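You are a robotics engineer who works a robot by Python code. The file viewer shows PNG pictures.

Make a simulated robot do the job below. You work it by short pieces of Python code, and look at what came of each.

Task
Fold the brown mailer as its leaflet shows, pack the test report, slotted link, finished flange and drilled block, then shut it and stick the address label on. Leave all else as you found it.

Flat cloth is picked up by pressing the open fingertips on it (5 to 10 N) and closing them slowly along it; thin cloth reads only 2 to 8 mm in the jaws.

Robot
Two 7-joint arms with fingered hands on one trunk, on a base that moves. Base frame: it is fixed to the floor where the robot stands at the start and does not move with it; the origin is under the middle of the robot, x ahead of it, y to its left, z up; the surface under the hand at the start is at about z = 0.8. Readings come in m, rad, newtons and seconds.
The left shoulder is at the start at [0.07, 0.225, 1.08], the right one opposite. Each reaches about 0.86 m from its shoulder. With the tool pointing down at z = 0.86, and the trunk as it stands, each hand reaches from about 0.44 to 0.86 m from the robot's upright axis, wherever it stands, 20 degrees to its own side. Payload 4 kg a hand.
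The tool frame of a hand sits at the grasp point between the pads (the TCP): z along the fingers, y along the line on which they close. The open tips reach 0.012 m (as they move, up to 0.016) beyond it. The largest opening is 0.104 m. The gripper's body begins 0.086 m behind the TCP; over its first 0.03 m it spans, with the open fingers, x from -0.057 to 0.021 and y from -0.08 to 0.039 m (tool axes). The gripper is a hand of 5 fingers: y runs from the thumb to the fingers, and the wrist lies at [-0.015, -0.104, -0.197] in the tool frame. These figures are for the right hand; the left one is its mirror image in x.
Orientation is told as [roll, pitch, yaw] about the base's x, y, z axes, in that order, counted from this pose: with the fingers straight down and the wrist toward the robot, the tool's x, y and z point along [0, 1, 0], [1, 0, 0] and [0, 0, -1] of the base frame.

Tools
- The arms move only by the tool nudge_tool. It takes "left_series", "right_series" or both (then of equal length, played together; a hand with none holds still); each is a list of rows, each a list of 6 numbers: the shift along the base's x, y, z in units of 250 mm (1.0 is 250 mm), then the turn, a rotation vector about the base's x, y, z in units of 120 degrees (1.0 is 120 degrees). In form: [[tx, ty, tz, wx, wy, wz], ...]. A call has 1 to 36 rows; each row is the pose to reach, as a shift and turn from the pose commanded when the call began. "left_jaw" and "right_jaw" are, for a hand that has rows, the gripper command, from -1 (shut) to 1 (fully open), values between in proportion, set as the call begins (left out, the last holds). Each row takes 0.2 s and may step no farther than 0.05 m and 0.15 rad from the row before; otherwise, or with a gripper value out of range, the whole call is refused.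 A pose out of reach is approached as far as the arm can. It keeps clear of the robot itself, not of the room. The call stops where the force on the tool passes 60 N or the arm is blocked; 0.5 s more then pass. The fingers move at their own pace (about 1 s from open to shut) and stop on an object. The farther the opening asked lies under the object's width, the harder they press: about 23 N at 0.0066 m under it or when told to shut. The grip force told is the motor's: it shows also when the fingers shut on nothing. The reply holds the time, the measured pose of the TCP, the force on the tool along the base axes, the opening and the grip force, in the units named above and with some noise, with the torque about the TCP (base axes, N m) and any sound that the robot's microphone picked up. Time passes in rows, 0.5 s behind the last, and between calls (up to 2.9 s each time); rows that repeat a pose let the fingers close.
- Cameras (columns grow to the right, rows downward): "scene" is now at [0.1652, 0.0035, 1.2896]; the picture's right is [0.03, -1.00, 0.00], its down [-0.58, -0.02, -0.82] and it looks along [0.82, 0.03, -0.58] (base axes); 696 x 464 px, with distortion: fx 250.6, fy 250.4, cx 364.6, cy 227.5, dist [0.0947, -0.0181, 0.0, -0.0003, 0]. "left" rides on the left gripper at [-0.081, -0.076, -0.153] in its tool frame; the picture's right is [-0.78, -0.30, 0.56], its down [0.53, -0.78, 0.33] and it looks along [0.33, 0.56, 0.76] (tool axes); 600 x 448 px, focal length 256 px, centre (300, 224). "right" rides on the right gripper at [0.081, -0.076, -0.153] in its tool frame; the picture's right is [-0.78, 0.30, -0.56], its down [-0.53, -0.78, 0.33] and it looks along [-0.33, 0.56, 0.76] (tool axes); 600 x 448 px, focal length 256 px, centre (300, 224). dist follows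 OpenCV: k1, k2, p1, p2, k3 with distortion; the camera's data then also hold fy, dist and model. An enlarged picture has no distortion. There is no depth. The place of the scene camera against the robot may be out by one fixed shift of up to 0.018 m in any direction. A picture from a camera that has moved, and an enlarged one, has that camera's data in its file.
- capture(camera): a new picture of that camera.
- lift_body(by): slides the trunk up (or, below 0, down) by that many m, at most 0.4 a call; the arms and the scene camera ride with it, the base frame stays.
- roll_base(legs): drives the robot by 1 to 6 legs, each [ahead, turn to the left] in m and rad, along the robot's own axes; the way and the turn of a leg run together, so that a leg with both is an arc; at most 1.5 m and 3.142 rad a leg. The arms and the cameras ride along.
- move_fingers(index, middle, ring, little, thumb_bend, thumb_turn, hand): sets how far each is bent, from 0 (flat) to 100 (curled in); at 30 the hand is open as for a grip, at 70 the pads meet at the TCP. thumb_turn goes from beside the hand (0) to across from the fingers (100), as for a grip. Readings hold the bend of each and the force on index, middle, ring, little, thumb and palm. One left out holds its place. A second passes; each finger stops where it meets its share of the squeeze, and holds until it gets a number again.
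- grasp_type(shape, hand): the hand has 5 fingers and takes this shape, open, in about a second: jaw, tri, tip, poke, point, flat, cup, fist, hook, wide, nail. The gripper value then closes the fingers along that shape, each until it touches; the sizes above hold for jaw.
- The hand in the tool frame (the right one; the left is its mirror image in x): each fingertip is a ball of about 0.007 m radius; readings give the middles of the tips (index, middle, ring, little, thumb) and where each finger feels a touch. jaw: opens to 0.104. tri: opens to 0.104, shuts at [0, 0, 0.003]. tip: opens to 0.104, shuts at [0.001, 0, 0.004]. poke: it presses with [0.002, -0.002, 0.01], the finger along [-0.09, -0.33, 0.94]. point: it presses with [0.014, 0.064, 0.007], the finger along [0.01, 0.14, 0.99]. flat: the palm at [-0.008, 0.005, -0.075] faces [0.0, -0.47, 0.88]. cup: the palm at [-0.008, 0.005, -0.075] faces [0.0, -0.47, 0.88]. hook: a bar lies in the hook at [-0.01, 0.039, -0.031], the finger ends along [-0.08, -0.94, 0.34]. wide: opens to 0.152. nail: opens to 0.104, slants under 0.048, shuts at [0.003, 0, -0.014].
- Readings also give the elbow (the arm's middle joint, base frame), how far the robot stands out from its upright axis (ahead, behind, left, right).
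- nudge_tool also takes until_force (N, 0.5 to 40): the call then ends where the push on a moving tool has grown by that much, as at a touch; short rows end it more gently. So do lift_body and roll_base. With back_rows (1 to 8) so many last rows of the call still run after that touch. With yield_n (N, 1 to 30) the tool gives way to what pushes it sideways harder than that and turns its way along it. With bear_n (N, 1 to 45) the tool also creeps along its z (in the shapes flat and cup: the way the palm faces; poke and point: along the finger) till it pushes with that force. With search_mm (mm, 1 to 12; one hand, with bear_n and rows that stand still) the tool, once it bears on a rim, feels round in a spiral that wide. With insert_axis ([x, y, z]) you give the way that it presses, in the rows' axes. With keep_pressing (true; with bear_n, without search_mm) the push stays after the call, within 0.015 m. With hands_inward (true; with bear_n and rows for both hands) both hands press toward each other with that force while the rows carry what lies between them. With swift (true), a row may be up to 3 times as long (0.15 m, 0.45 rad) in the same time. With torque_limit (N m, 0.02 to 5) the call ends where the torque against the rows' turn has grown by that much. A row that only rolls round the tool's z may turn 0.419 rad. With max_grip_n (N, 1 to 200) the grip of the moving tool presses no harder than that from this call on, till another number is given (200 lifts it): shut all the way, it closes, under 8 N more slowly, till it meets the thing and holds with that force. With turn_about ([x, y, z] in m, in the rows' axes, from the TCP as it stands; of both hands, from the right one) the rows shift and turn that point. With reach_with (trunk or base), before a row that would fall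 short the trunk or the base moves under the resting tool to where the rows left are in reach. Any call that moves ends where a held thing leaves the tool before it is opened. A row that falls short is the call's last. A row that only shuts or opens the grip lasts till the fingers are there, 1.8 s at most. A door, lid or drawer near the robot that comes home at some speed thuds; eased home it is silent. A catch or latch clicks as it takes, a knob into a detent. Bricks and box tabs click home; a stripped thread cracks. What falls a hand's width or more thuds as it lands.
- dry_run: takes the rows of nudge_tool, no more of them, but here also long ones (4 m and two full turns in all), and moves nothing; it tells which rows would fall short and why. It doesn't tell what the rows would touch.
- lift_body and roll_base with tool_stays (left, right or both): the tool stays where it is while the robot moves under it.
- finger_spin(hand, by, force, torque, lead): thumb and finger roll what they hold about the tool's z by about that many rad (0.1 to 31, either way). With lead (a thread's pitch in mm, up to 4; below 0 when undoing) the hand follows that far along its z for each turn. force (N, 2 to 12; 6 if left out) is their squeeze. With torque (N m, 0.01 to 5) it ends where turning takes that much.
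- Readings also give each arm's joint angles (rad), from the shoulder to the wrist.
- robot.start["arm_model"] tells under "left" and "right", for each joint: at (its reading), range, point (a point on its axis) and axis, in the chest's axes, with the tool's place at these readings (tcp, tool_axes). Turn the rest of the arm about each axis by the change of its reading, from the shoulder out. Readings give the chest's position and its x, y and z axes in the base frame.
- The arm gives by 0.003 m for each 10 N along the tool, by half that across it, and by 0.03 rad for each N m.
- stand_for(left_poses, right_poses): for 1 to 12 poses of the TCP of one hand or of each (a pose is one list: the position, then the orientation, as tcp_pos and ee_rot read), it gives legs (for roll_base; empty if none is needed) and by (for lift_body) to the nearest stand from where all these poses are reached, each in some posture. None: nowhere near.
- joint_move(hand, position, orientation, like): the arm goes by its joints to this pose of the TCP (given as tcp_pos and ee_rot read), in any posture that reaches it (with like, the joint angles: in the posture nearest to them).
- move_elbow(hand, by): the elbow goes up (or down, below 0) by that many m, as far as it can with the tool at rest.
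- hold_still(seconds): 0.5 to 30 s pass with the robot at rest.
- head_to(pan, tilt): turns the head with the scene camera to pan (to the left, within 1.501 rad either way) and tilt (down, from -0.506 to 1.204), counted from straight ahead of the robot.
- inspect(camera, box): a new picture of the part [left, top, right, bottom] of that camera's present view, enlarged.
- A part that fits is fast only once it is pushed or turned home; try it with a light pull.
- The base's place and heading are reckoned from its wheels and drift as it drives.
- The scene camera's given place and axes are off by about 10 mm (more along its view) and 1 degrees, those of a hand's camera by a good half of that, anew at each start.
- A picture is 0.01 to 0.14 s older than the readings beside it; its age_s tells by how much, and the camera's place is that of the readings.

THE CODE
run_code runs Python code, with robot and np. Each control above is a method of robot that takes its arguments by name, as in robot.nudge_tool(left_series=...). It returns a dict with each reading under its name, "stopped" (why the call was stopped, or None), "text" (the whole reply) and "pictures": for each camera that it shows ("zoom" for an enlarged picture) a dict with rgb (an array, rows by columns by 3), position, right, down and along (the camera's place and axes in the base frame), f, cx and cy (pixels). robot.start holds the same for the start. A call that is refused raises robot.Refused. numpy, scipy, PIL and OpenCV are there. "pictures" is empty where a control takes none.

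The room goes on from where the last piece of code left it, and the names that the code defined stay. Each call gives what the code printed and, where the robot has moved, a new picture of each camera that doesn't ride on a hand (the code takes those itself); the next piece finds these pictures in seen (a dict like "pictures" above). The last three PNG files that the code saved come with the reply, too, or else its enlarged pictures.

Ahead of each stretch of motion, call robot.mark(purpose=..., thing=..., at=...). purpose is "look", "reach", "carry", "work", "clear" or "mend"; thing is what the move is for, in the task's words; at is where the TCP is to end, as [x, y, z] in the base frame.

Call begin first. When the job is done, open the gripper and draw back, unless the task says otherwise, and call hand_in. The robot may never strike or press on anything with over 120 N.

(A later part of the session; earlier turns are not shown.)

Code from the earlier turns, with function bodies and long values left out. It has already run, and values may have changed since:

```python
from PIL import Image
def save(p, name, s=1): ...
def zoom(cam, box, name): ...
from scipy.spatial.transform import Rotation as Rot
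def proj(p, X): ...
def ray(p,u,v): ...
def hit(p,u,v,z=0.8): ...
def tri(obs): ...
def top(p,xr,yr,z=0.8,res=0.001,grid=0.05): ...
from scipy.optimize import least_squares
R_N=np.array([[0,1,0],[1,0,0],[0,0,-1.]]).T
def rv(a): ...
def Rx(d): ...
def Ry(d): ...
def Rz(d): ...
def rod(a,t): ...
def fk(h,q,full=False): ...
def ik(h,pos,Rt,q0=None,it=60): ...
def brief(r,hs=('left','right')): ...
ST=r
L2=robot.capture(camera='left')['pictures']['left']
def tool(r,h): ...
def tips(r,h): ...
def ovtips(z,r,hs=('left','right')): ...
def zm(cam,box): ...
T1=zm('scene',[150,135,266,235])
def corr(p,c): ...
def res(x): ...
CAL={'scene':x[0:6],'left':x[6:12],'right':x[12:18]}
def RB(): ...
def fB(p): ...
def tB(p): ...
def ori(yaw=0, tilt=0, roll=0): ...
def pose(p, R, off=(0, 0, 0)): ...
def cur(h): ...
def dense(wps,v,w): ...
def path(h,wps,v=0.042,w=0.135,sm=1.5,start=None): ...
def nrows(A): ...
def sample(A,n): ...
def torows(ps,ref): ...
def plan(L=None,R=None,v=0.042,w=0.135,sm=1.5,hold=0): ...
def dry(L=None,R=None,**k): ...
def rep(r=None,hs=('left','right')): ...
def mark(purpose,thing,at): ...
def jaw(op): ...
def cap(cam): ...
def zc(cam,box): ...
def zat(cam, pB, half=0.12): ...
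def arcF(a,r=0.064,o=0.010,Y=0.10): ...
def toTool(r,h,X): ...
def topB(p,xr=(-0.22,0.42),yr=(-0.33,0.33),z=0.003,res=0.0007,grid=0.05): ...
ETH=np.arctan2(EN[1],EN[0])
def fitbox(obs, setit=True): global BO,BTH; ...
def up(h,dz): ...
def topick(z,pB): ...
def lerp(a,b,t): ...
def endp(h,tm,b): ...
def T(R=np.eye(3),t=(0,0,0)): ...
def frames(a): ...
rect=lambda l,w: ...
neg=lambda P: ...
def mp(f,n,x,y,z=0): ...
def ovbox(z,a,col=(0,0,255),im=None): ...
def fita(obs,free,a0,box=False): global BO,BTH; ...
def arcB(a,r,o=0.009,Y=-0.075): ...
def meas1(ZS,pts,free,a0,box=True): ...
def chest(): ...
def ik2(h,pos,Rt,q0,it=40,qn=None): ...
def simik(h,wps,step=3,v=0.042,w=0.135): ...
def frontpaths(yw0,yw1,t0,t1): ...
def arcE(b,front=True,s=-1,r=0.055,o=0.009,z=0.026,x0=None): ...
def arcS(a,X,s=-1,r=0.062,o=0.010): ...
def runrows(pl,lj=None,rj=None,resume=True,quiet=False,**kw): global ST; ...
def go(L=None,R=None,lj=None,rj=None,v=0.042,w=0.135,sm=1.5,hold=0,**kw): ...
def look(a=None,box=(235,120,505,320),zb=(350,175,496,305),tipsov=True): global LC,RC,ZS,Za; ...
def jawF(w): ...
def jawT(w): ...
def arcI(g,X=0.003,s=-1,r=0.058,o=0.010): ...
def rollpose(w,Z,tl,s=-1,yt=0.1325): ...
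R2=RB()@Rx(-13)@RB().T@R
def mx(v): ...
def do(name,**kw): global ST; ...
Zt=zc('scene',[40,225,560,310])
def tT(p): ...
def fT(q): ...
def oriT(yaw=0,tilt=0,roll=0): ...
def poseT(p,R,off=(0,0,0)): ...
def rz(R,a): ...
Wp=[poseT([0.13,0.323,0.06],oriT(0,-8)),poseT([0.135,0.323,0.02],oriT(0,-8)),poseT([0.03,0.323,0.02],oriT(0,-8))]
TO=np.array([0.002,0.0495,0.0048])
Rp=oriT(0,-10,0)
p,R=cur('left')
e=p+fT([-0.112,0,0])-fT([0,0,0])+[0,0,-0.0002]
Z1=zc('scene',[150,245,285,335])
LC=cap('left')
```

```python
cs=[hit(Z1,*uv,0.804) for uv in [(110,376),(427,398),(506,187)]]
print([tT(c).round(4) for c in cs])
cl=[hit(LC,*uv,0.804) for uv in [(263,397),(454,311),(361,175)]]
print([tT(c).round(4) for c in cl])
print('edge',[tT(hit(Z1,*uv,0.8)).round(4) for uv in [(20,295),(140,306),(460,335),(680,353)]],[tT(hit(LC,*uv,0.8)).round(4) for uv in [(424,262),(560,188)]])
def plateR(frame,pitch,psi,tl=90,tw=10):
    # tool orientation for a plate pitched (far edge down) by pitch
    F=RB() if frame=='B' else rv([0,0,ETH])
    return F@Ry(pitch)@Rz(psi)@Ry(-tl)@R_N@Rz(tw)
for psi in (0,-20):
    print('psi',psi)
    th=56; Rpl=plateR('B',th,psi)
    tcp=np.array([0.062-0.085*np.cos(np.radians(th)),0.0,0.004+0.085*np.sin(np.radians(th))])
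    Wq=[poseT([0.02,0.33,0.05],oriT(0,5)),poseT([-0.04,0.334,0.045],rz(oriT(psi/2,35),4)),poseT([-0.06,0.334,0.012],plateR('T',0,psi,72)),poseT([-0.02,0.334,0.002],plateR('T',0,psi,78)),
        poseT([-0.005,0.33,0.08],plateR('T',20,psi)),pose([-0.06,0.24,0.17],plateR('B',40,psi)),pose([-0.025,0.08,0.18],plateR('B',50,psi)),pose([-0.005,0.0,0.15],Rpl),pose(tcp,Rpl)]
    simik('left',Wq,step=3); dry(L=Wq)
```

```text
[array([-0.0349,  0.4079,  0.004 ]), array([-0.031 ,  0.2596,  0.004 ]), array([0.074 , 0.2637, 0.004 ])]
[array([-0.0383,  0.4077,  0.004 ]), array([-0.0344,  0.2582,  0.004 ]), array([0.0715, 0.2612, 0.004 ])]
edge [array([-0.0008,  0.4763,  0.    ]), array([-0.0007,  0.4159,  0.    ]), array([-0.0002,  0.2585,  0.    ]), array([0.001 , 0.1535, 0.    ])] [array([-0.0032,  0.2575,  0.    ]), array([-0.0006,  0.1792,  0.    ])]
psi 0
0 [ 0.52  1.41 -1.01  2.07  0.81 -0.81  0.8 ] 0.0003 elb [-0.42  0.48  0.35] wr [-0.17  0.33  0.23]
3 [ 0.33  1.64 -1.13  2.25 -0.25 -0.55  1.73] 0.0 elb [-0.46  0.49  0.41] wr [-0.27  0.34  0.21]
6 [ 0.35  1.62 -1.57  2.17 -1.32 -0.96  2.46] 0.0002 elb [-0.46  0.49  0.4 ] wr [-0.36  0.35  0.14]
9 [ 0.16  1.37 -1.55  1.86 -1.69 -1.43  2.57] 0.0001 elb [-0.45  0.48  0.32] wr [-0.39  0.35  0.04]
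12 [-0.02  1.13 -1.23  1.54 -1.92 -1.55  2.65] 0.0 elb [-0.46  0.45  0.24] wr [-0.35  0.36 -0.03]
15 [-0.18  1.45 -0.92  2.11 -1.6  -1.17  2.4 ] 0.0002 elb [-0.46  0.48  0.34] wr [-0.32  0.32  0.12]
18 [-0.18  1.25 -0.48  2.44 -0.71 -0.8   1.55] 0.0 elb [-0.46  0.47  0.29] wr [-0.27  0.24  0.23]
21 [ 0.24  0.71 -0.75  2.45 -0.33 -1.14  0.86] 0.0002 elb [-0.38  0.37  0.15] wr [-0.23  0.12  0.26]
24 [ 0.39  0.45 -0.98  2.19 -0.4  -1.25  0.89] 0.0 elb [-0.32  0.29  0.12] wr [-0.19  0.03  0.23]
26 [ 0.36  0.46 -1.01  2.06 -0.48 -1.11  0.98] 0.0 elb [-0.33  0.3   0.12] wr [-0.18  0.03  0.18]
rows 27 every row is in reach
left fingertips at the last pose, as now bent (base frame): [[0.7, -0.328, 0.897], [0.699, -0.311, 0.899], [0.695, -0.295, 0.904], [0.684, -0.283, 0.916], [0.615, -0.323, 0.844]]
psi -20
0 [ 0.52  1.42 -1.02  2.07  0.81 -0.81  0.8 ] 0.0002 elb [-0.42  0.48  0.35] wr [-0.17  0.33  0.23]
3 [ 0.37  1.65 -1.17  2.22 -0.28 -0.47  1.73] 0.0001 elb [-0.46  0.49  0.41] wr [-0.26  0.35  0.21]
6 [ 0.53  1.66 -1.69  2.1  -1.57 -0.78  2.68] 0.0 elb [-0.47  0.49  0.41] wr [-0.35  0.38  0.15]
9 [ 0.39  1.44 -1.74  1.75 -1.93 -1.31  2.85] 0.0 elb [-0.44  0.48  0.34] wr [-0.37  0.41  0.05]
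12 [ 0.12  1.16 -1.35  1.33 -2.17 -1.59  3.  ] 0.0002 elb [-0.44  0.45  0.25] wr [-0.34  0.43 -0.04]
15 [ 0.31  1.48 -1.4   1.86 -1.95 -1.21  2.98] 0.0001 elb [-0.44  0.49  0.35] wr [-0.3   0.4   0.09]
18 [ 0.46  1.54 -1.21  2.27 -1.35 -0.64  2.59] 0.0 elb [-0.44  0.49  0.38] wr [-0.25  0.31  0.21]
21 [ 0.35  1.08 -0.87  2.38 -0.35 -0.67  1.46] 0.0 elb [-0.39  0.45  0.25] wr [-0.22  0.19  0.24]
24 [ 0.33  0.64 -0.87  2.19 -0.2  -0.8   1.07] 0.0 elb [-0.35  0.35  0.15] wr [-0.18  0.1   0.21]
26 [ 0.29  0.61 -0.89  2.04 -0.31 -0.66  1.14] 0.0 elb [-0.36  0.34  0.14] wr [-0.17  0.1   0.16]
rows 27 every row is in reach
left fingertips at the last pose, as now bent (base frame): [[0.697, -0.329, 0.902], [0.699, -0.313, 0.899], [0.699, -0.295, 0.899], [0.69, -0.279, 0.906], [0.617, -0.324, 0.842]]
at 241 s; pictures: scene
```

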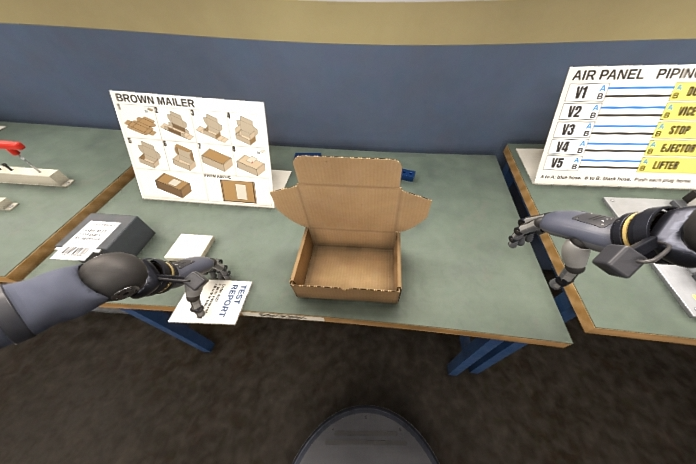

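```python
def plateT(yaw,pitch,tl,tw=10): return rv([0,0,ETH])@Rz(yaw)@Ry(pitch)@Ry(-tl)@R_N@Rz(tw)
Wq=[poseT([0.022,0.333,0.05],oriT(0,3)),poseT([-0.04,0.333,0.048],rz(oriT(0,35),4)),poseT([-0.062,0.332,0.012],plateT(1.5,0,70)),poseT([-0.045,0.331,0.003],plateT(1.5,0,78)),poseT([-0.0195,0.331,0.002],plateT(1.5,0,78),)+(0.015,)]
mark('mend','test report',Wq[-1][0])
go(L=Wq,lj=jaw(0.04),resume=False)
print([tT(t).round(4) for t in tips(ST,'left')]); rep(hs=('left',)); print(ST['left_joint angles'])
Z1=zc('scene',[150,255,285,345]); save(Z1,'a.png'); LC=cap('left'); save(LC,'b.png')
```

```text
t 244.6 stopped: None
  left B [-0.135   0.3167  0.0016] yaw,tilt,roll [-2.  77.4 10.3] F [-1.1 -0.6 -1.1] T [0.   0.01 0.01] open 0.0389 grip 0.1 ff [0.0, 0.1, 0.0, 0.0, 0.0, 0.0] elb [-0.41  0.44  0.23]
   left joints allow a turn about the tool's z of : [2.094, -0.524]
[array([-0.0076,  0.3209,  0.0254]), array([-0.008 ,  0.3375,  0.0284]), array([-0.0102,  0.3543,  0.0338]), array([-0.0228,  0.3675,  0.0411]), array([-0.0198,  0.3356, -0.0261])]
t 244.6 stopped: None
  left B [-0.135   0.3167  0.0016] yaw,tilt,roll [-2.  77.4 10.3] F [-1.1 -0.6 -1.1] T [0.   0.01 0.01] open 0.0389 grip 0.1 ff [0.0, 0.1, 0.0, 0.0, 0.0, 0.0] elb [-0.41  0.44  0.23]
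   left joints allow a turn about the tool's z of : [2.094, -0.524]
[0.279, 1.084, -1.651, 1.466, -1.772, -1.721, 2.601]
at 245 s; pictures: scene, a.png, b.png
```

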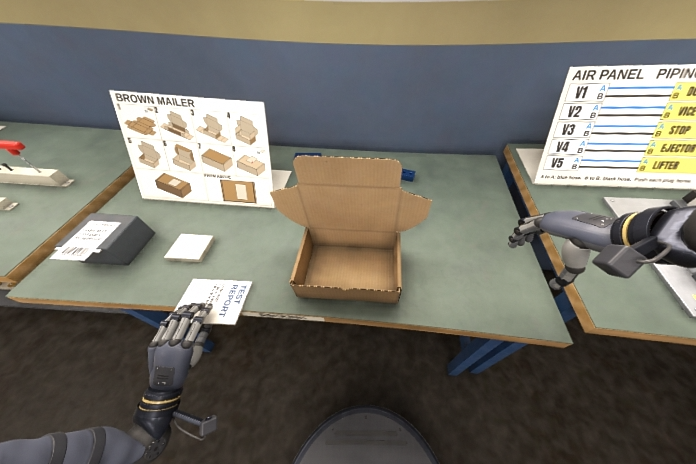

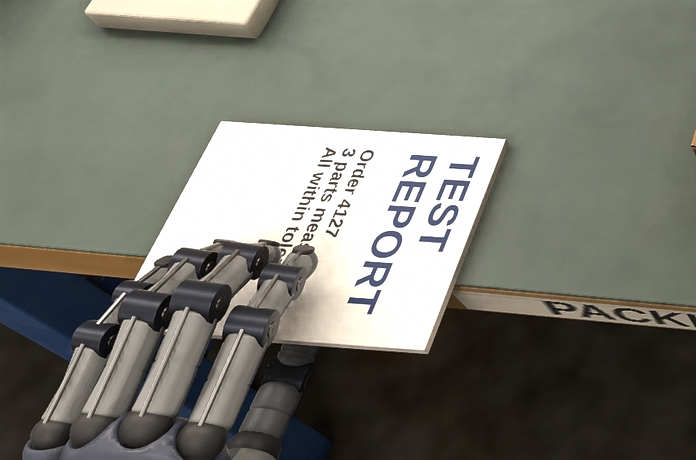

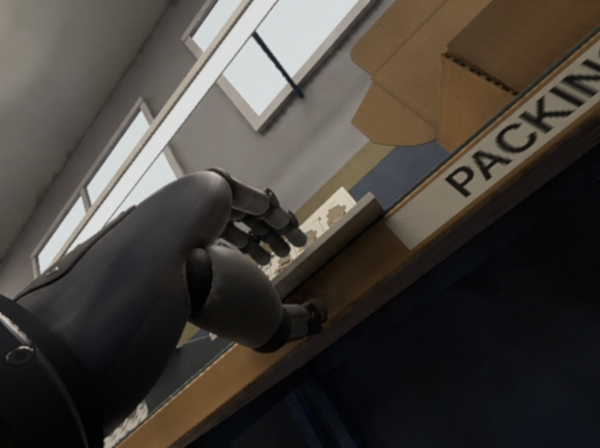

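```python
p,R=cur('left')
mark('mend','test report',p)
ST=robot.nudge_tool(left_series=[[0,0,0,0,0,0]],left_jaw=-1); rep(hs=('left',))
mark('carry','test report',fB([0.015,0,0.075]))
go(L=[poseT([-0.018,0.331,0.02],plateT(1.5,0,78)),poseT([-0.01,0.33,0.07],plateT(1.5,8,78))],v=0.025,resume=False)
print([tT(t).round(4) for t in tips(ST,'left')])
Z1=zc('scene',[130,230,290,337]); save(Z1,'a.png'); LC=cap('left'); save(LC,'b.png')
```

```text
t 246.5 stopped: None
  left B [-0.1369  0.3162  0.002 ] yaw,tilt,roll [-2.1 77.4 10.3] F [0.  0.5 2. ] T [-0.03 -0.1  -0.04] open 0.0 grip 23.2 ff [13.3, 5.3, 2.2, 0.0, 18.5, 0.0] elb [-0.41  0.44  0.24]
   left_mean force : [-0.17, 0.14, 0.61]
   left_touch : [[-0.007, 0.0055, 0.0042], [0.0097, 0.0019, 0.005], [0.0267, -0.0019, 0.0011], None, [-0.0002, -0.0018, 0.0025]]
   right_mean force : [-0.1, -0.03, -0.01]
   left joints allow a turn about the tool's z of : [2.094, -0.524]
t 247.9 stopped: None
  left B [-0.1292  0.3154  0.0698] yaw,tilt,roll [-3.4 69.8  9.1] F [ 0.4  0.3 -1.2] T [0.01 0.04 0.01] open 0.0 grip 16.3 ff [10.3, 3.1, 2.1, 0.0, 15.9, 0.0] elb [-0.43  0.48  0.31]
   left_touch : [[-0.0085, 0.0062, 0.0051], [0.01, 0.0001, 0.0037], [0.0265, -0.0039, -0.0002], None, [-0.0017, -0.0024, 0.0026]]
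   left joints allow a turn about the tool's z of : [2.967, -1.047]
[array([-0.0035,  0.3228,  0.0766]), array([-0.0058,  0.3402,  0.0749]), array([-0.0103,  0.3573,  0.075 ]), array([-0.0205,  0.3709,  0.0832]), array([-0.011 ,  0.329 ,  0.0632])]
at 248 s; pictures: scene, a.png, b.png
```

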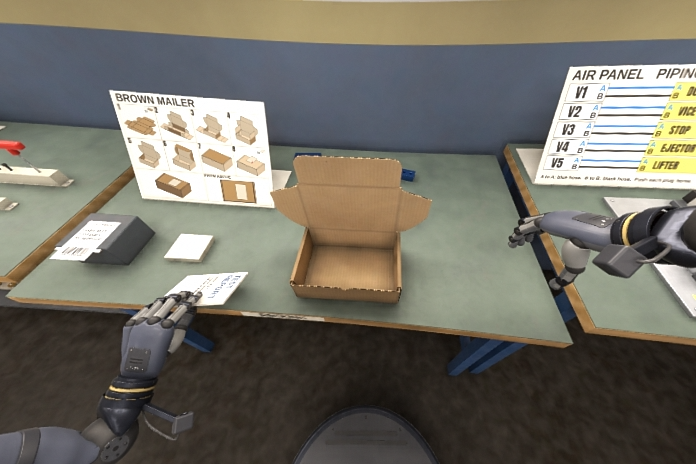

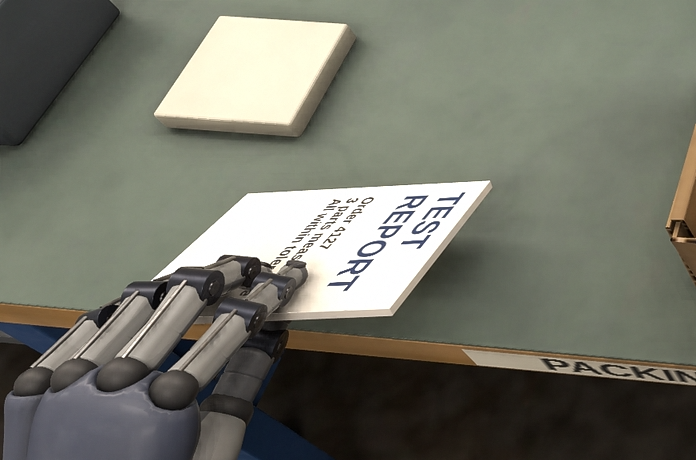

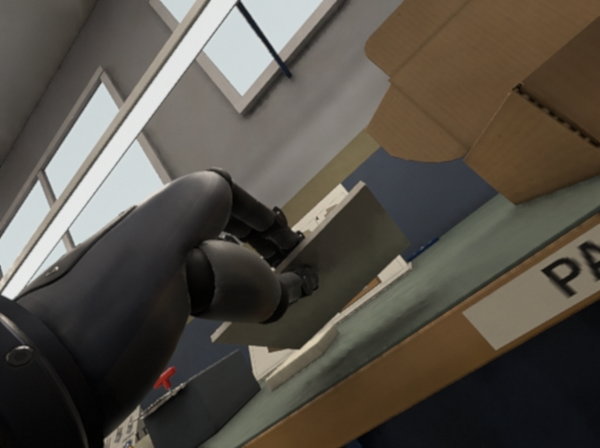

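```python
def fitplate(obs,hx,hy,p0,R0):
    def f(x):
        R=rv(x[3:])@R0
        return np.concatenate([proj(p,p0+x[:3]+R@np.array([sx*hx,sy*hy,dz]))-[u,v] for p,u,v,(sx,sy,dz) in obs])
    s=least_squares(f,np.zeros(6),x_scale=[0.001]*3+[0.01]*3); print('res',s.fun.round(1))
    return p0+s.x[:3],rv(s.x[3:])@R0
obs=[(Z1,391,310,(-1,-1,0.002)),(Z1,491,181,(1,-1,0.002)),(Z1,247,193,(1,1,0.002)),(LC,362,181,(-1,-1,0.002)),(LC,211,338,(-1,1,-0.002)),(LC,410,249,(1,-1,-0.002))]
pc,Rc=fitplate(obs,0.0525,0.074,fT([0.03,0.33,0.06]),rv([0,0,ETH])@Ry(20))
p,R=cur('left'); PT=R.T@(pc-p); RT=R.T@Rc
print(PT.round(4)); print(RT.round(3)); print(Rot.from_matrix(rv([0,0,ETH]).T@Rc).as_euler('ZYX',degrees=True), tT(pc))
```

```text
res [-0.3 -1.4 -0.1  1.4 -1.9 -0.2  0.5  0.9  1.1  0.9  2.2 -3.2]
[ 0.0022 -0.0009  0.0371]
[[ 0.003  0.963  0.269]
 [-0.095 -0.267  0.959]
 [ 0.995 -0.028  0.091]]
[ 2.72848093 25.33850101 -5.43333957] [0.02322322 0.333071   0.05662474]
at 248 s; pictures: none, as the robot has not moved
```

```python
def plp(c,pitch,yaw=0):
    Rt=RB()@Rz(yaw)@Ry(pitch)@RT.T
    return (fB(c)-Rt@PT,Rt)
W=[plp([-0.075,0.28,0.125],36),plp([-0.025,0.14,0.162],50),plp([0.012,0.012,0.155],56),plp([0.027,0,0.10],56),plp([0.031,0,0.056],56)+(0.025,)]
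dry(L=W)
mark('carry','test report',W[-1][0])
go(L=W,resume=False)
Z1=zc('scene',[275,200,425,310]); save(Z1,'a.png'); LC=cap('left'); save(LC,'b.png'); RC=cap('right'); save(RC,'c.png')
```

```text
rows 14 every row is in reach
left fingertips at the last pose, as now bent (base frame): [[0.661, -0.331, 0.886], [0.656, -0.314, 0.886], [0.651, -0.297, 0.889], [0.645, -0.285, 0.902], [0.647, -0.326, 0.878]]
t 251.2 stopped: None
  left B [ 0.0045 -0.0003  0.0852] yaw,tilt,roll [-13.1  39.    8.6] F [-0.2 -0.3 -1.1] T [ 0.03 -0.03  0.01] open 0.0 grip 15.8 ff [11.4, 3.0, 2.9, 0.0, 17.6, 0.0] elb [-0.26  0.35  0.19]
   left_touch : [[-0.0066, 0.0034, 0.0042], [0.0106, 0.0016, 0.0046], [0.0272, -0.0034, -0.0003], None, [0.0009, -0.0032, 0.0029]]
   left joints allow a turn about the tool's z of : [1.745, -1.745]
at 251 s; pictures: scene, a.png, b.png, c.png
```

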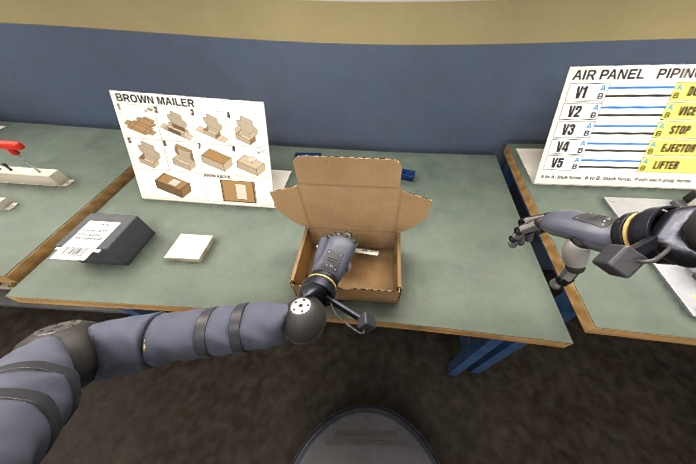

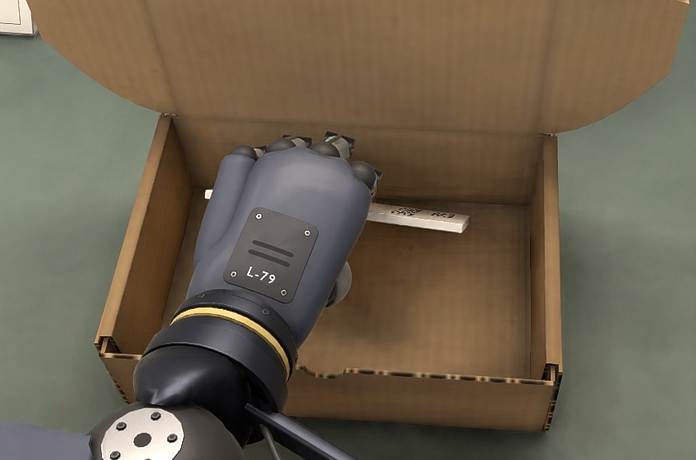

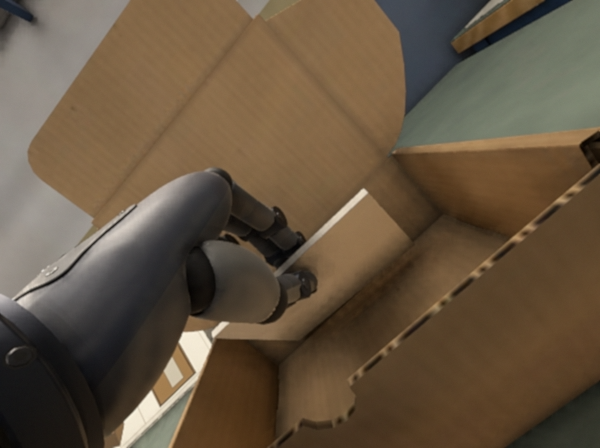

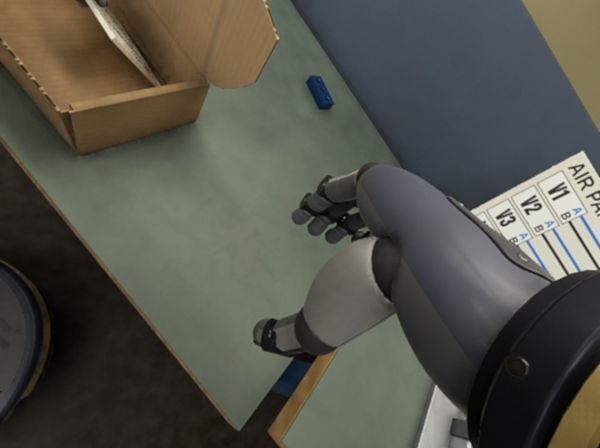

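```python
go(L=[plp([0.030,0,0.0465],54)],v=0.008,resume=False)
W=[pose([0.002,0,0.066],rz(ori(0,24),8)),pose([-0.001,0,0.055],rz(ori(0,6),2))]
mark('clear','test report',fB([-0.01,0.0,0.12]))
go(L=W,lj=jaw(0.085),v=0.008,w=0.11,resume=False,hold=1)
Z1=zc('scene',[275,200,425,310]); save(Z1,'a.png'); LC=cap('left'); save(LC,'b.png'); RC=cap('right'); save(RC,'c.png')
```

```text
t 252.3 stopped: None
  left B [0.0086 0.0003 0.0741] yaw,tilt,roll [-12.8  40.1   8.9] F [-1.1  0.5  1.4] T [-0.05  0.03  0.04] open 0.0 grip 21.7 ff [13.4, 2.0, 3.3, 0.0, 18.8, 0.1] elb [-0.27  0.34  0.19]
   left_touch : [[-0.0088, 0.0029, 0.004], [0.01, 0.0004, 0.0038], [0.0266, -0.0034, 0.0008], None, [0.0, -0.0043, 0.0044]]
   left joints allow a turn about the tool's z of : [1.745, -1.92]
t 254.4 stopped: None
  left B [ 0.0004 -0.0019  0.0542] yaw,tilt,roll [-2.   6.1  0.4] F [ 0.7 -0.2  0. ] T [ 0.01 -0.02 -0.03] open 0.0848 grip 0.0 ff [0.1, 0.1, 0.1, 0.0, 0.1, 0.1] elb [-0.23  0.31  0.2 ]
   left joints allow a turn about the tool's z of : [4.189, -0.698]
at 254 s; pictures: scene, a.png, b.png, c.png
```

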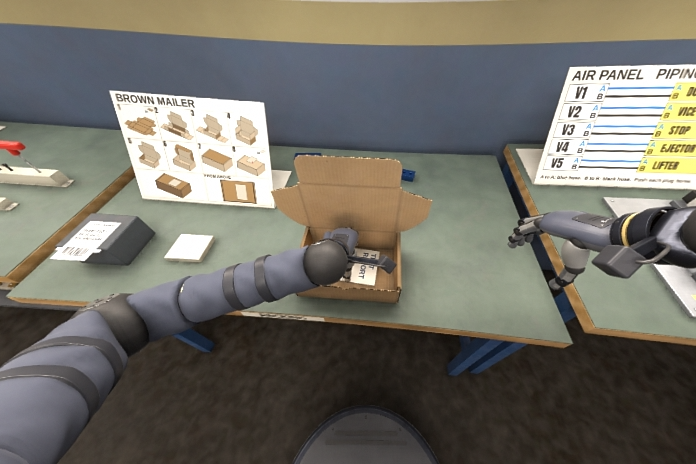

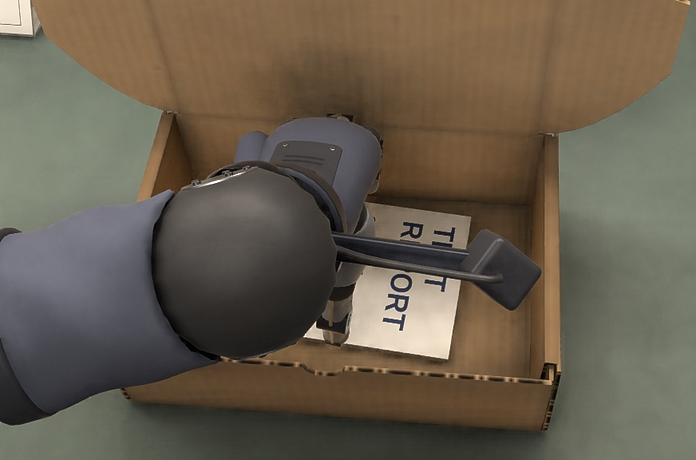

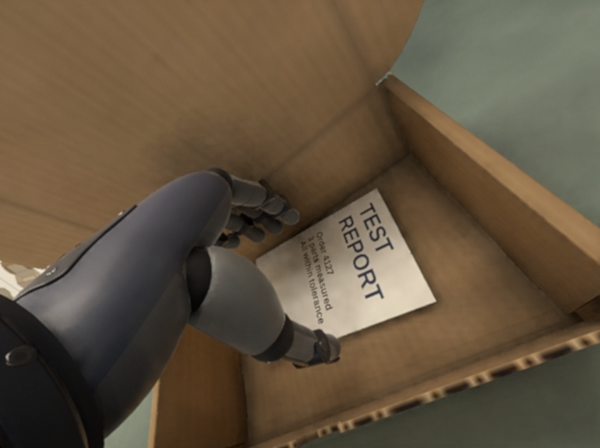

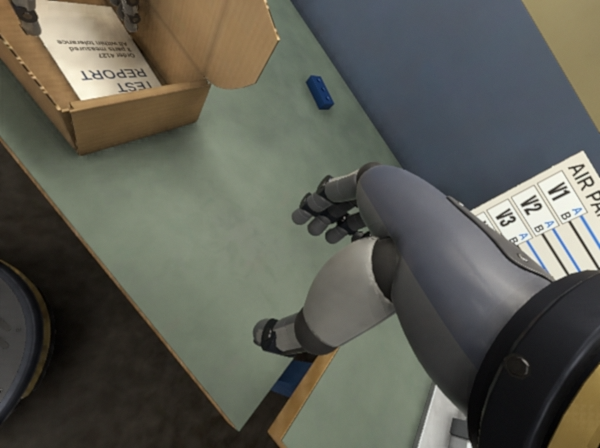

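```python
S1=zc('scene',[90,80,330,240]); save(S1,'a.png')
S2=zc('scene',[250,135,340,195]); save(S2,'b.png')
S3=zc('scene',[0,110,165,220]); save(S3,'c.png')
print(robot.start['stands out'], ST['stands out'], ST['trunk travel left (down, up)'])
import inspect
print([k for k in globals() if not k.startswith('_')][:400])
```

```text
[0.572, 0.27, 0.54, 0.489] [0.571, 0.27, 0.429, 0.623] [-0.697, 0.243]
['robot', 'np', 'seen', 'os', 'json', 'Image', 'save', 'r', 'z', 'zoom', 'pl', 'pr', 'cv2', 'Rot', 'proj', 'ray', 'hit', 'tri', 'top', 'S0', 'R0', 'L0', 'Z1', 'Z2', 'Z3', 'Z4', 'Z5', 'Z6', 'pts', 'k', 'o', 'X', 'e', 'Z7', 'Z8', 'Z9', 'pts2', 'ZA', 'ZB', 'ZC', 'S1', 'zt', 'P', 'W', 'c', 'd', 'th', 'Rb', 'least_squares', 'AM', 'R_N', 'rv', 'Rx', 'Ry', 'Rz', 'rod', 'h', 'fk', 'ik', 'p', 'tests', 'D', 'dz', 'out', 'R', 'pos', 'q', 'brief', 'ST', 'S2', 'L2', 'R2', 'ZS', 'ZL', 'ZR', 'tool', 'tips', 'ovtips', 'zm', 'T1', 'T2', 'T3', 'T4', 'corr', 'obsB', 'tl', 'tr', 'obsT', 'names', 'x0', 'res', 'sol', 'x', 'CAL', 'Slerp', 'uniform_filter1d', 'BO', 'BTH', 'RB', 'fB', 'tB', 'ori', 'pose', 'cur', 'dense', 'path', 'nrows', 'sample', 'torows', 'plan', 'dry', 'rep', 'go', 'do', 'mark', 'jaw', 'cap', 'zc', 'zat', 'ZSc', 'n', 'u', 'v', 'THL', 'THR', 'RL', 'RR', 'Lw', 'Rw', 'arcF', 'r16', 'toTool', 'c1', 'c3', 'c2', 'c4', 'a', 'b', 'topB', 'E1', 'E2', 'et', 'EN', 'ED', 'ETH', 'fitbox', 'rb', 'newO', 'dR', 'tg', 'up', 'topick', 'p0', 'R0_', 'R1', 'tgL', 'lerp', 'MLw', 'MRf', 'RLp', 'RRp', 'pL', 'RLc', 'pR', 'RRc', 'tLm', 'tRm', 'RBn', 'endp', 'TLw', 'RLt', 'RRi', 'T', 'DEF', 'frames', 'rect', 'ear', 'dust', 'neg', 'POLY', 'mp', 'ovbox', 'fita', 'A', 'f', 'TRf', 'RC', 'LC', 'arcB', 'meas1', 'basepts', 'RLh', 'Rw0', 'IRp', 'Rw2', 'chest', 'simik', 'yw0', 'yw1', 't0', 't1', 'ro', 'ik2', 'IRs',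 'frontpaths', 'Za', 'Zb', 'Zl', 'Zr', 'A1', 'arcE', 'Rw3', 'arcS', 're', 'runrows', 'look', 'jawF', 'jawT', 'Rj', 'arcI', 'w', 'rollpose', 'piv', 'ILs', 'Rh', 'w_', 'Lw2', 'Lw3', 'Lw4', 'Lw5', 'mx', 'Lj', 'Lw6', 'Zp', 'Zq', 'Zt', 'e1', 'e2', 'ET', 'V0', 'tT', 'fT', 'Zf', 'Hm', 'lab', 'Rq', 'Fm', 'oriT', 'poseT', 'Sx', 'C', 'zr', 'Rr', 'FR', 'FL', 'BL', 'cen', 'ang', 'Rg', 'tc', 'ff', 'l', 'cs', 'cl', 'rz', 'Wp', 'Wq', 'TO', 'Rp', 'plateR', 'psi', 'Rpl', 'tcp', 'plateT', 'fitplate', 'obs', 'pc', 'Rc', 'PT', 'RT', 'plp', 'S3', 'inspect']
at 254 s; pictures: a.png, b.png, c.png
```

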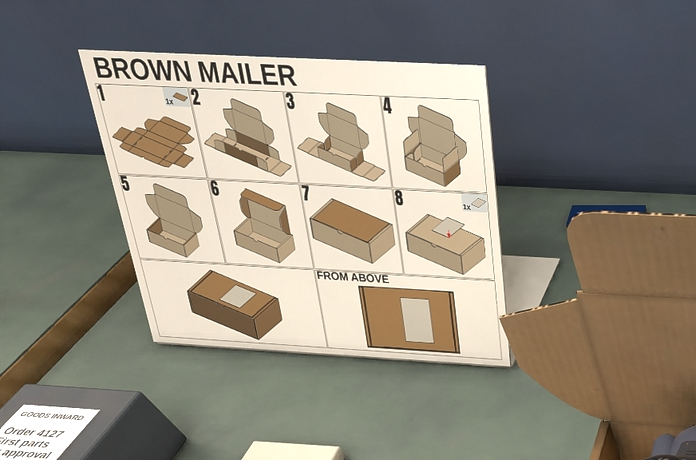

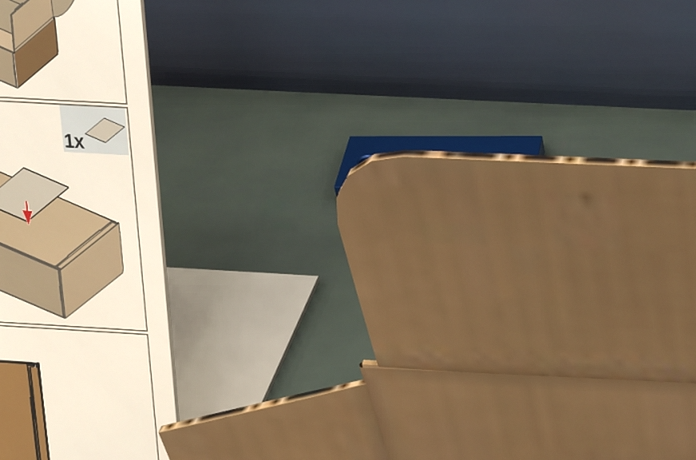

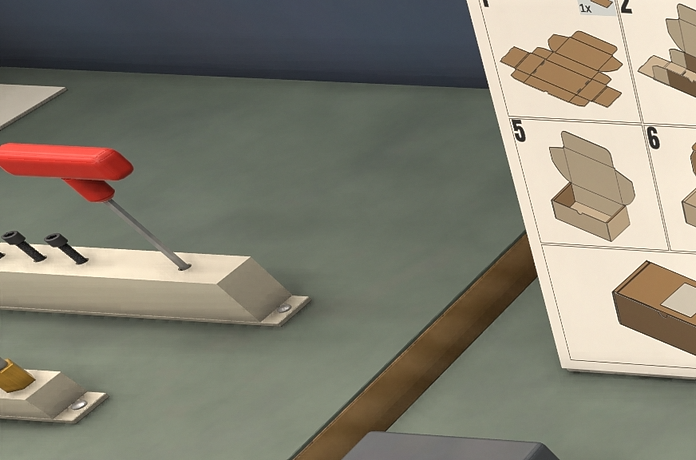

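```python
P0=robot.start['pictures']
Image.fromarray(P0['scene']['rgb']).resize((1392,928),Image.LANCZOS).save('a.png')
ks=[k for k in P0]; print(ks)
cands={k:v for k,v in globals().items() if isinstance(v,dict) and 'rgb' in v and 'position' in v}
for k,v in cands.items(): print(k,v['rgb'].shape,tT(v['position']).round(2),round(float(v['f'])),(rv([0,0,ETH]).T@np.array(v['along'])).round(2))
```

```text
['scene', 'right', 'left']
r (448, 600, 3) [-0.03 -0.3   0.35] 256 [ 0.64 -0.08 -0.76]
pl (448, 600, 3) [-0.03  0.54  0.35] 256 [ 0.61  0.22 -0.76]
pr (448, 600, 3) [-0.04  0.3   0.36] 256 [ 0.48 -0.44 -0.76]
S0 (464, 696, 3) [-0.28  0.44  0.49] 251 [ 0.81 -0.14 -0.58]
R0 (448, 600, 3) [-0.04  0.3   0.36] 256 [ 0.48 -0.44 -0.76]
L0 (448, 600, 3) [-0.03  0.54  0.35] 256 [ 0.61  0.22 -0.76]
Z1 (460, 696, 3) [-0.21 -0.06  0.59] 1056 [ 0.64  0.07 -0.77]
Z2 (448, 600, 3) [0.04 0.2  0.28] 637 [ 0.55  0.33 -0.76]
Z3 (460, 696, 3) [-0.21 -0.06  0.59] 749 [ 0.64  0.07 -0.77]
Z4 (448, 600, 3) [-0.04  0.3   0.36] 546 [ 0.48 -0.44 -0.76]
Z5 (448, 600, 3) [-0.03  0.54  0.35] 675 [ 0.61  0.22 -0.76]
Z6 (448, 600, 3) [-0.03  0.54  0.35] 808 [ 0.61  0.22 -0.76]
Z7 (460, 696, 3) [-0.28  0.44  0.49] 1558 [ 0.81 -0.14 -0.58]
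Z8 (448, 600, 3) [-0.04  0.3   0.36] 819 [ 0.48 -0.44 -0.76]
Z9 (448, 600, 3) [-0.03  0.54  0.35] 717 [ 0.61  0.22 -0.76]
ZA (460, 696, 3) [-0.28  0.44  0.49] 1244 [ 0.81 -0.14 -0.58]
ZB (460, 696, 3) [-0.28  0.44  0.49] 946 [ 0.81 -0.14 -0.58]
ZC (460, 696, 3) [-0.28  0.44  0.49] 508 [ 0.81 -0.14 -0.58]
S1 (460, 696, 3) [-0.21 -0.06  0.59] 740 [ 0.64  0.07 -0.77]
S2 (460, 696, 3) [-0.21 -0.06  0.59] 1936 [ 0.64  0.07 -0.77]
L2 (448, 600, 3) [-0.03  0.12  0.47] 256 [ 0.52  0.38 -0.76]
ZS (460, 696, 3) [-0.21 -0.05  0.59] 614 [ 0.64  0.07 -0.77]
ZL (448, 600, 3) [-0.03  0.12  0.47] 353 [ 0.52  0.38 -0.76]
ZR (448, 600, 3) [ 0.02 -0.11  0.48] 353 [ 0.58 -0.28 -0.76]
T1 (460, 696, 3) [-0.26 -0.06  0.58] 1180 [ 0.66  0.06 -0.75]
T2 (460, 696, 3) [-0.26 -0.06  0.58] 1173 [ 0.66  0.06 -0.75]
T3 (448, 600, 3) [-0.03  0.12  0.47] 521 [ 0.52  0.38 -0.76]
T4 (448, 600, 3) [ 0.02 -0.11  0.48] 521 [ 0.58 -0.28 -0.76]
ZSc (460, 696, 3) [-0.25 -0.06  0.59] 745 [ 0.64  0.07 -0.77]
c1 (460, 696, 3) [-0.25 -0.06  0.59] 1180 [ 0.64  0.07 -0.77]
c3 (448, 600, 3) [-0.03  0.13  0.46] 521 [ 0.52  0.38 -0.76]
c2 (460, 696, 3) [-0.25 -0.06  0.59] 1173 [ 0.64  0.07 -0.77]
c4 (448, 600, 3) [ 0.02 -0.12  0.48] 521 [ 0.59 -0.29 -0.76]
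RC (448, 600, 3) [-0.03 -0.3   0.35] 256 [ 0.64 -0.08 -0.76]
LC (448, 600, 3) [ 0.04 -0.06  0.19] 256 [ 0.64  0.33 -0.7 ]
Za (460, 696, 3) [-0.21 -0.06  0.59] 1056 [ 0.64  0.07 -0.77]
Zb (460, 696, 3) [-0.34 -0.07  0.59] 927 [ 0.64  0.07 -0.77]
Zl (448, 600, 3) [0.09 0.38 0.18] 396 [ 0.56  0.32 -0.76]
Zr (460, 696, 3) [-0.21 -0.06  0.59] 1875 [ 0.64  0.07 -0.77]
Zp (460, 696, 3) [-0.34 -0.07  0.59] 1297 [ 0.64  0.07 -0.77]
Zq (460, 696, 3) [-0.34 -0.07  0.59] 877 [ 0.64  0.07 -0.77]
Zt (460, 696, 3) [-0.34 -0.07  0.59] 362 [ 0.64  0.07 -0.77]
Zf (460, 696, 3) [-0.34 -0.07  0.59] 3422 [ 0.64  0.07 -0.77]
Sx (464, 696, 3) [-0.34 -0.07  0.59] 251 [ 0.64  0.07 -0.77]
l (448, 600, 3) [0.09 0.38 0.18] 256 [ 0.56  0.32 -0.76]
S3 (460, 696, 3) [-0.21 -0.06  0.59] 1108 [ 0.64  0.07 -0.77]
at 254 s; pictures: a.png
```

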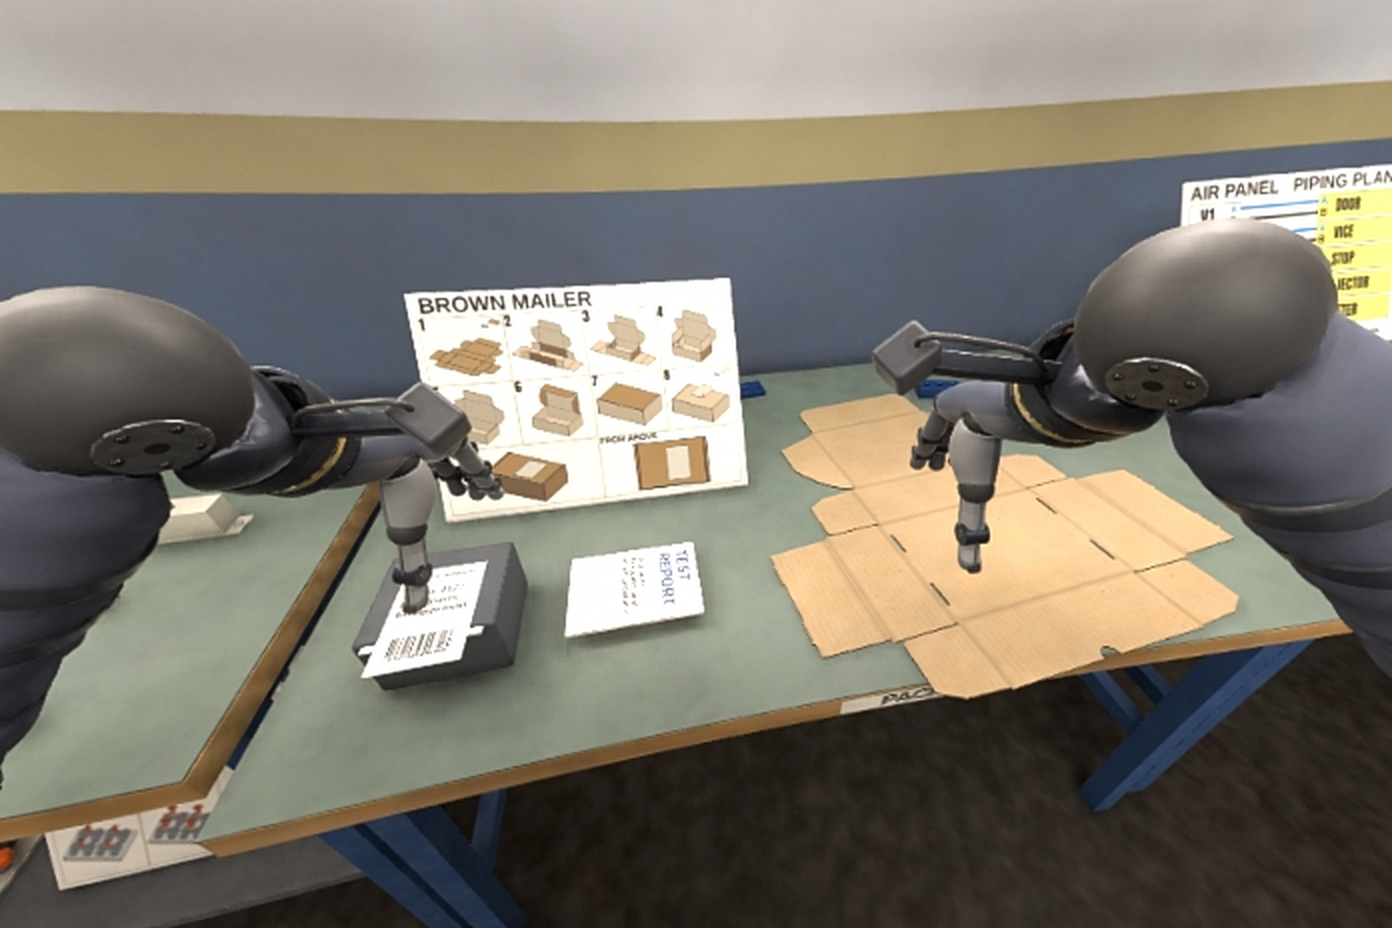

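```python
save(Zt,'a.png'); save(T1,'b.png'); Image.fromarray(np.hstack([L2['rgb'],R2['rgb']])).save('c.png')
```

```text
Traceback (most recent call last):
  File "code117", line 1, in <module>
    save(Zt,'a.png'); save(T1,'b.png'); Image.fromarray(np.hstack([L2['rgb'],R2['rgb']])).save('c.png')
                                                                             ~~^^^^^^^
IndexError: only integers, slices (`:`), ellipsis (`...`), numpy.newaxis (`None`) and integer or boolean arrays are valid indices
at 254 s; pictures: a.png, b.png
```

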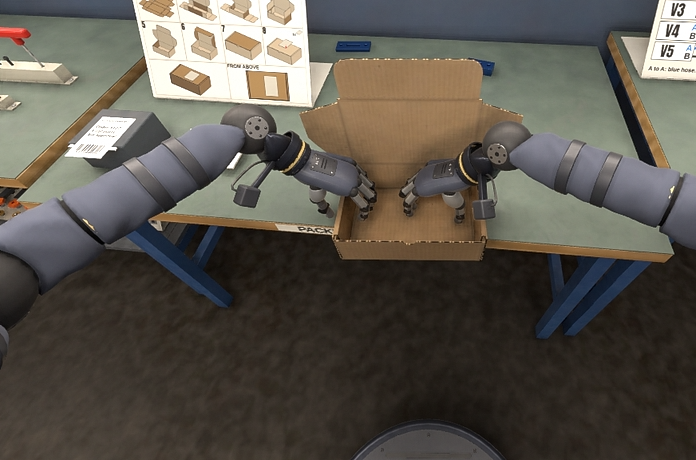

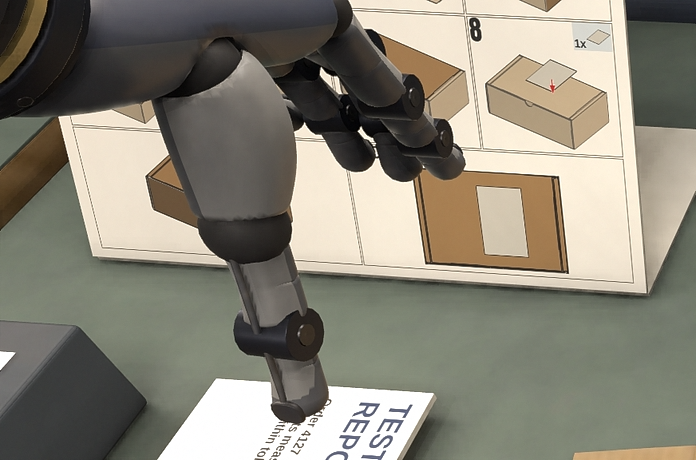

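```python
S0c=corr(P0['scene'],CAL['scene'])
def tri1(o):
    t=tri(o); return t[0] if isinstance(t,tuple) else t
for n,a,b in [('TR',(486,65),(365,139)),('TL',(79,49),(202,146.5)),('BR',(510,364),(374,243)),('BL',(154,343),(223,261))]:
    print(n,tT(tri1([(S1,*a),(S0c,*b)])).round(3))
print('BR',tT(hit(S1,510,364,0.803)).round(3),'foot',tT(hit(S2,318,276,0.803)).round(3),tT(hit(S2,262,402,0.803)).round(3))
print('link far corners',tT(hit(S2,349,137,0.812)).round(3),tT(hit(S2,542,137,0.812)).round(3))
print('wall',tT(hit(S2,160,86,0.8)).round(3),tT(hit(S2,690,110,0.8)).round(3))
print('link Zt',[tT(hit(Zt,*uv,0.812)).round(3) for uv in [(336,41),(371,41),(370,49),(335,49)]])
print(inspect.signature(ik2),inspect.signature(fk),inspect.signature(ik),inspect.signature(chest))
c,C=chest(); q=np.array(ST['left_joint angles'])
o=fk('left',q); print([np.round(x,3) for x in o])
```

```text
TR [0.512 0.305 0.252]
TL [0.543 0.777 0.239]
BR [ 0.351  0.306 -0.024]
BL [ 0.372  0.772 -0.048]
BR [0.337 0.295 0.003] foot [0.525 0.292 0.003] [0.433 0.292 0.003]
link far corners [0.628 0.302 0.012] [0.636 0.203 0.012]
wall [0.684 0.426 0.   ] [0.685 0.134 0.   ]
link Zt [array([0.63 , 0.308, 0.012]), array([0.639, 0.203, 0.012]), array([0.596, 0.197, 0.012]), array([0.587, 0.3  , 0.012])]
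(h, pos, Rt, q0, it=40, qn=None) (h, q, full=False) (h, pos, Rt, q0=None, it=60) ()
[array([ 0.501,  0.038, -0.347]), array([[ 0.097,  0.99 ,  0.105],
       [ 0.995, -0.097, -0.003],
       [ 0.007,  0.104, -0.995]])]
at 254 s; pictures: none, as the robot has not moved
```

```python
o,d=ray(S1,486,65) if len(ray(S1,486,65))==2 else (S1['position'],ray(S1,486,65))
oT=tT(o); dT=tT(np.array(o)+d)-oT; print('TR',oT+dT*(0.294-oT[1])/dT[1])
W=[poseT([0.118,0.018,0.125],oriT(2,3)),poseT([0.11,0.14,0.225],oriT(10,3)),poseT([0.165,0.275,0.285],oriT(19,4))]
dry(L=W)
mark('reach','slotted link',fT([0.613,0.245,0.012]))
go(L=W,lj=jaw(0.064),resume=False); print(tT(ST['left_elbow']).round(3))
S1b=zc('scene',[275,200,425,310]); save(S1b,'a.png'); LC=cap('left'); save(LC,'b.png')
```

```text
TR [0.4894036  0.294      0.26300618]
rows 11 every row is in reach
left fingertips at the last pose, as now bent (base frame): [[0.674, -0.047, 1.085], [0.666, -0.032, 1.085], [0.657, -0.018, 1.089], [0.647, -0.007, 1.104], [0.585, -0.093, 1.079]]
t 257.0 stopped: None
  left B [0.0458 0.2575 0.2864] yaw,tilt,roll [17.2  3.7 -0.1] F [-0.2 -0.5 -0.4] T [-0.02  0.   -0.02] open 0.0648 grip 0.1 ff [0.0, 0.1, 0.0, 0.0, 0.1, 0.0] elb [-0.26  0.43  0.33]
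   left joints allow a turn about the tool's z of : [3.665, -2.269]
[-0.148  0.439  0.325]
at 257 s; pictures: scene, a.png, b.png
```

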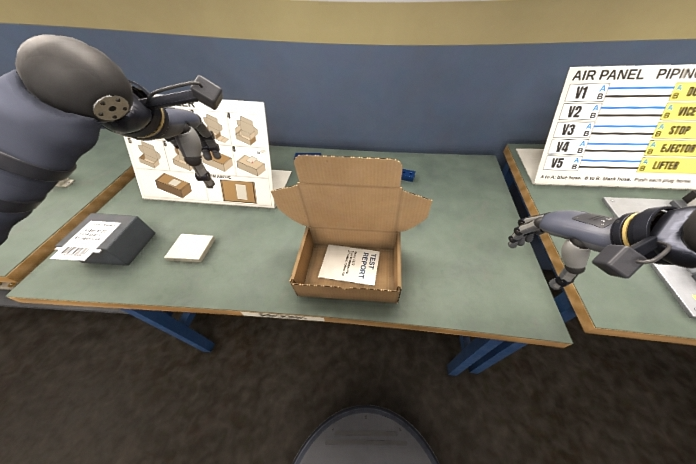

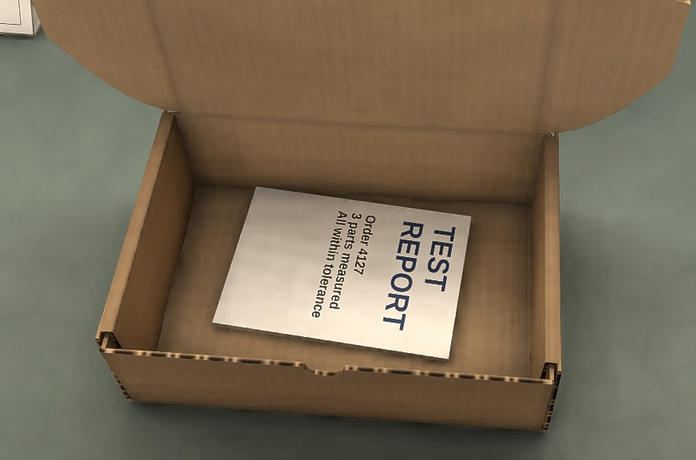

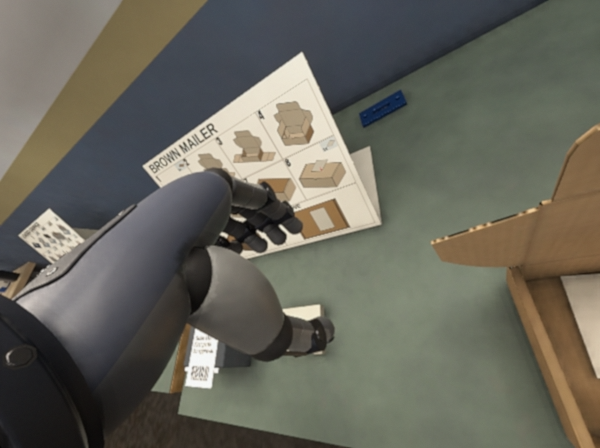

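```python
Zk=zc('left',[335,70,435,145]); save(Zk,'a.png')
Zn=zc('left',[0,190,150,302]); save(Zn,'b.png')
Zb_=zc('right',[270,55,370,130]); save(Zb_,'c.png')
```

```text
at 257 s; pictures: a.png, b.png, c.png
```

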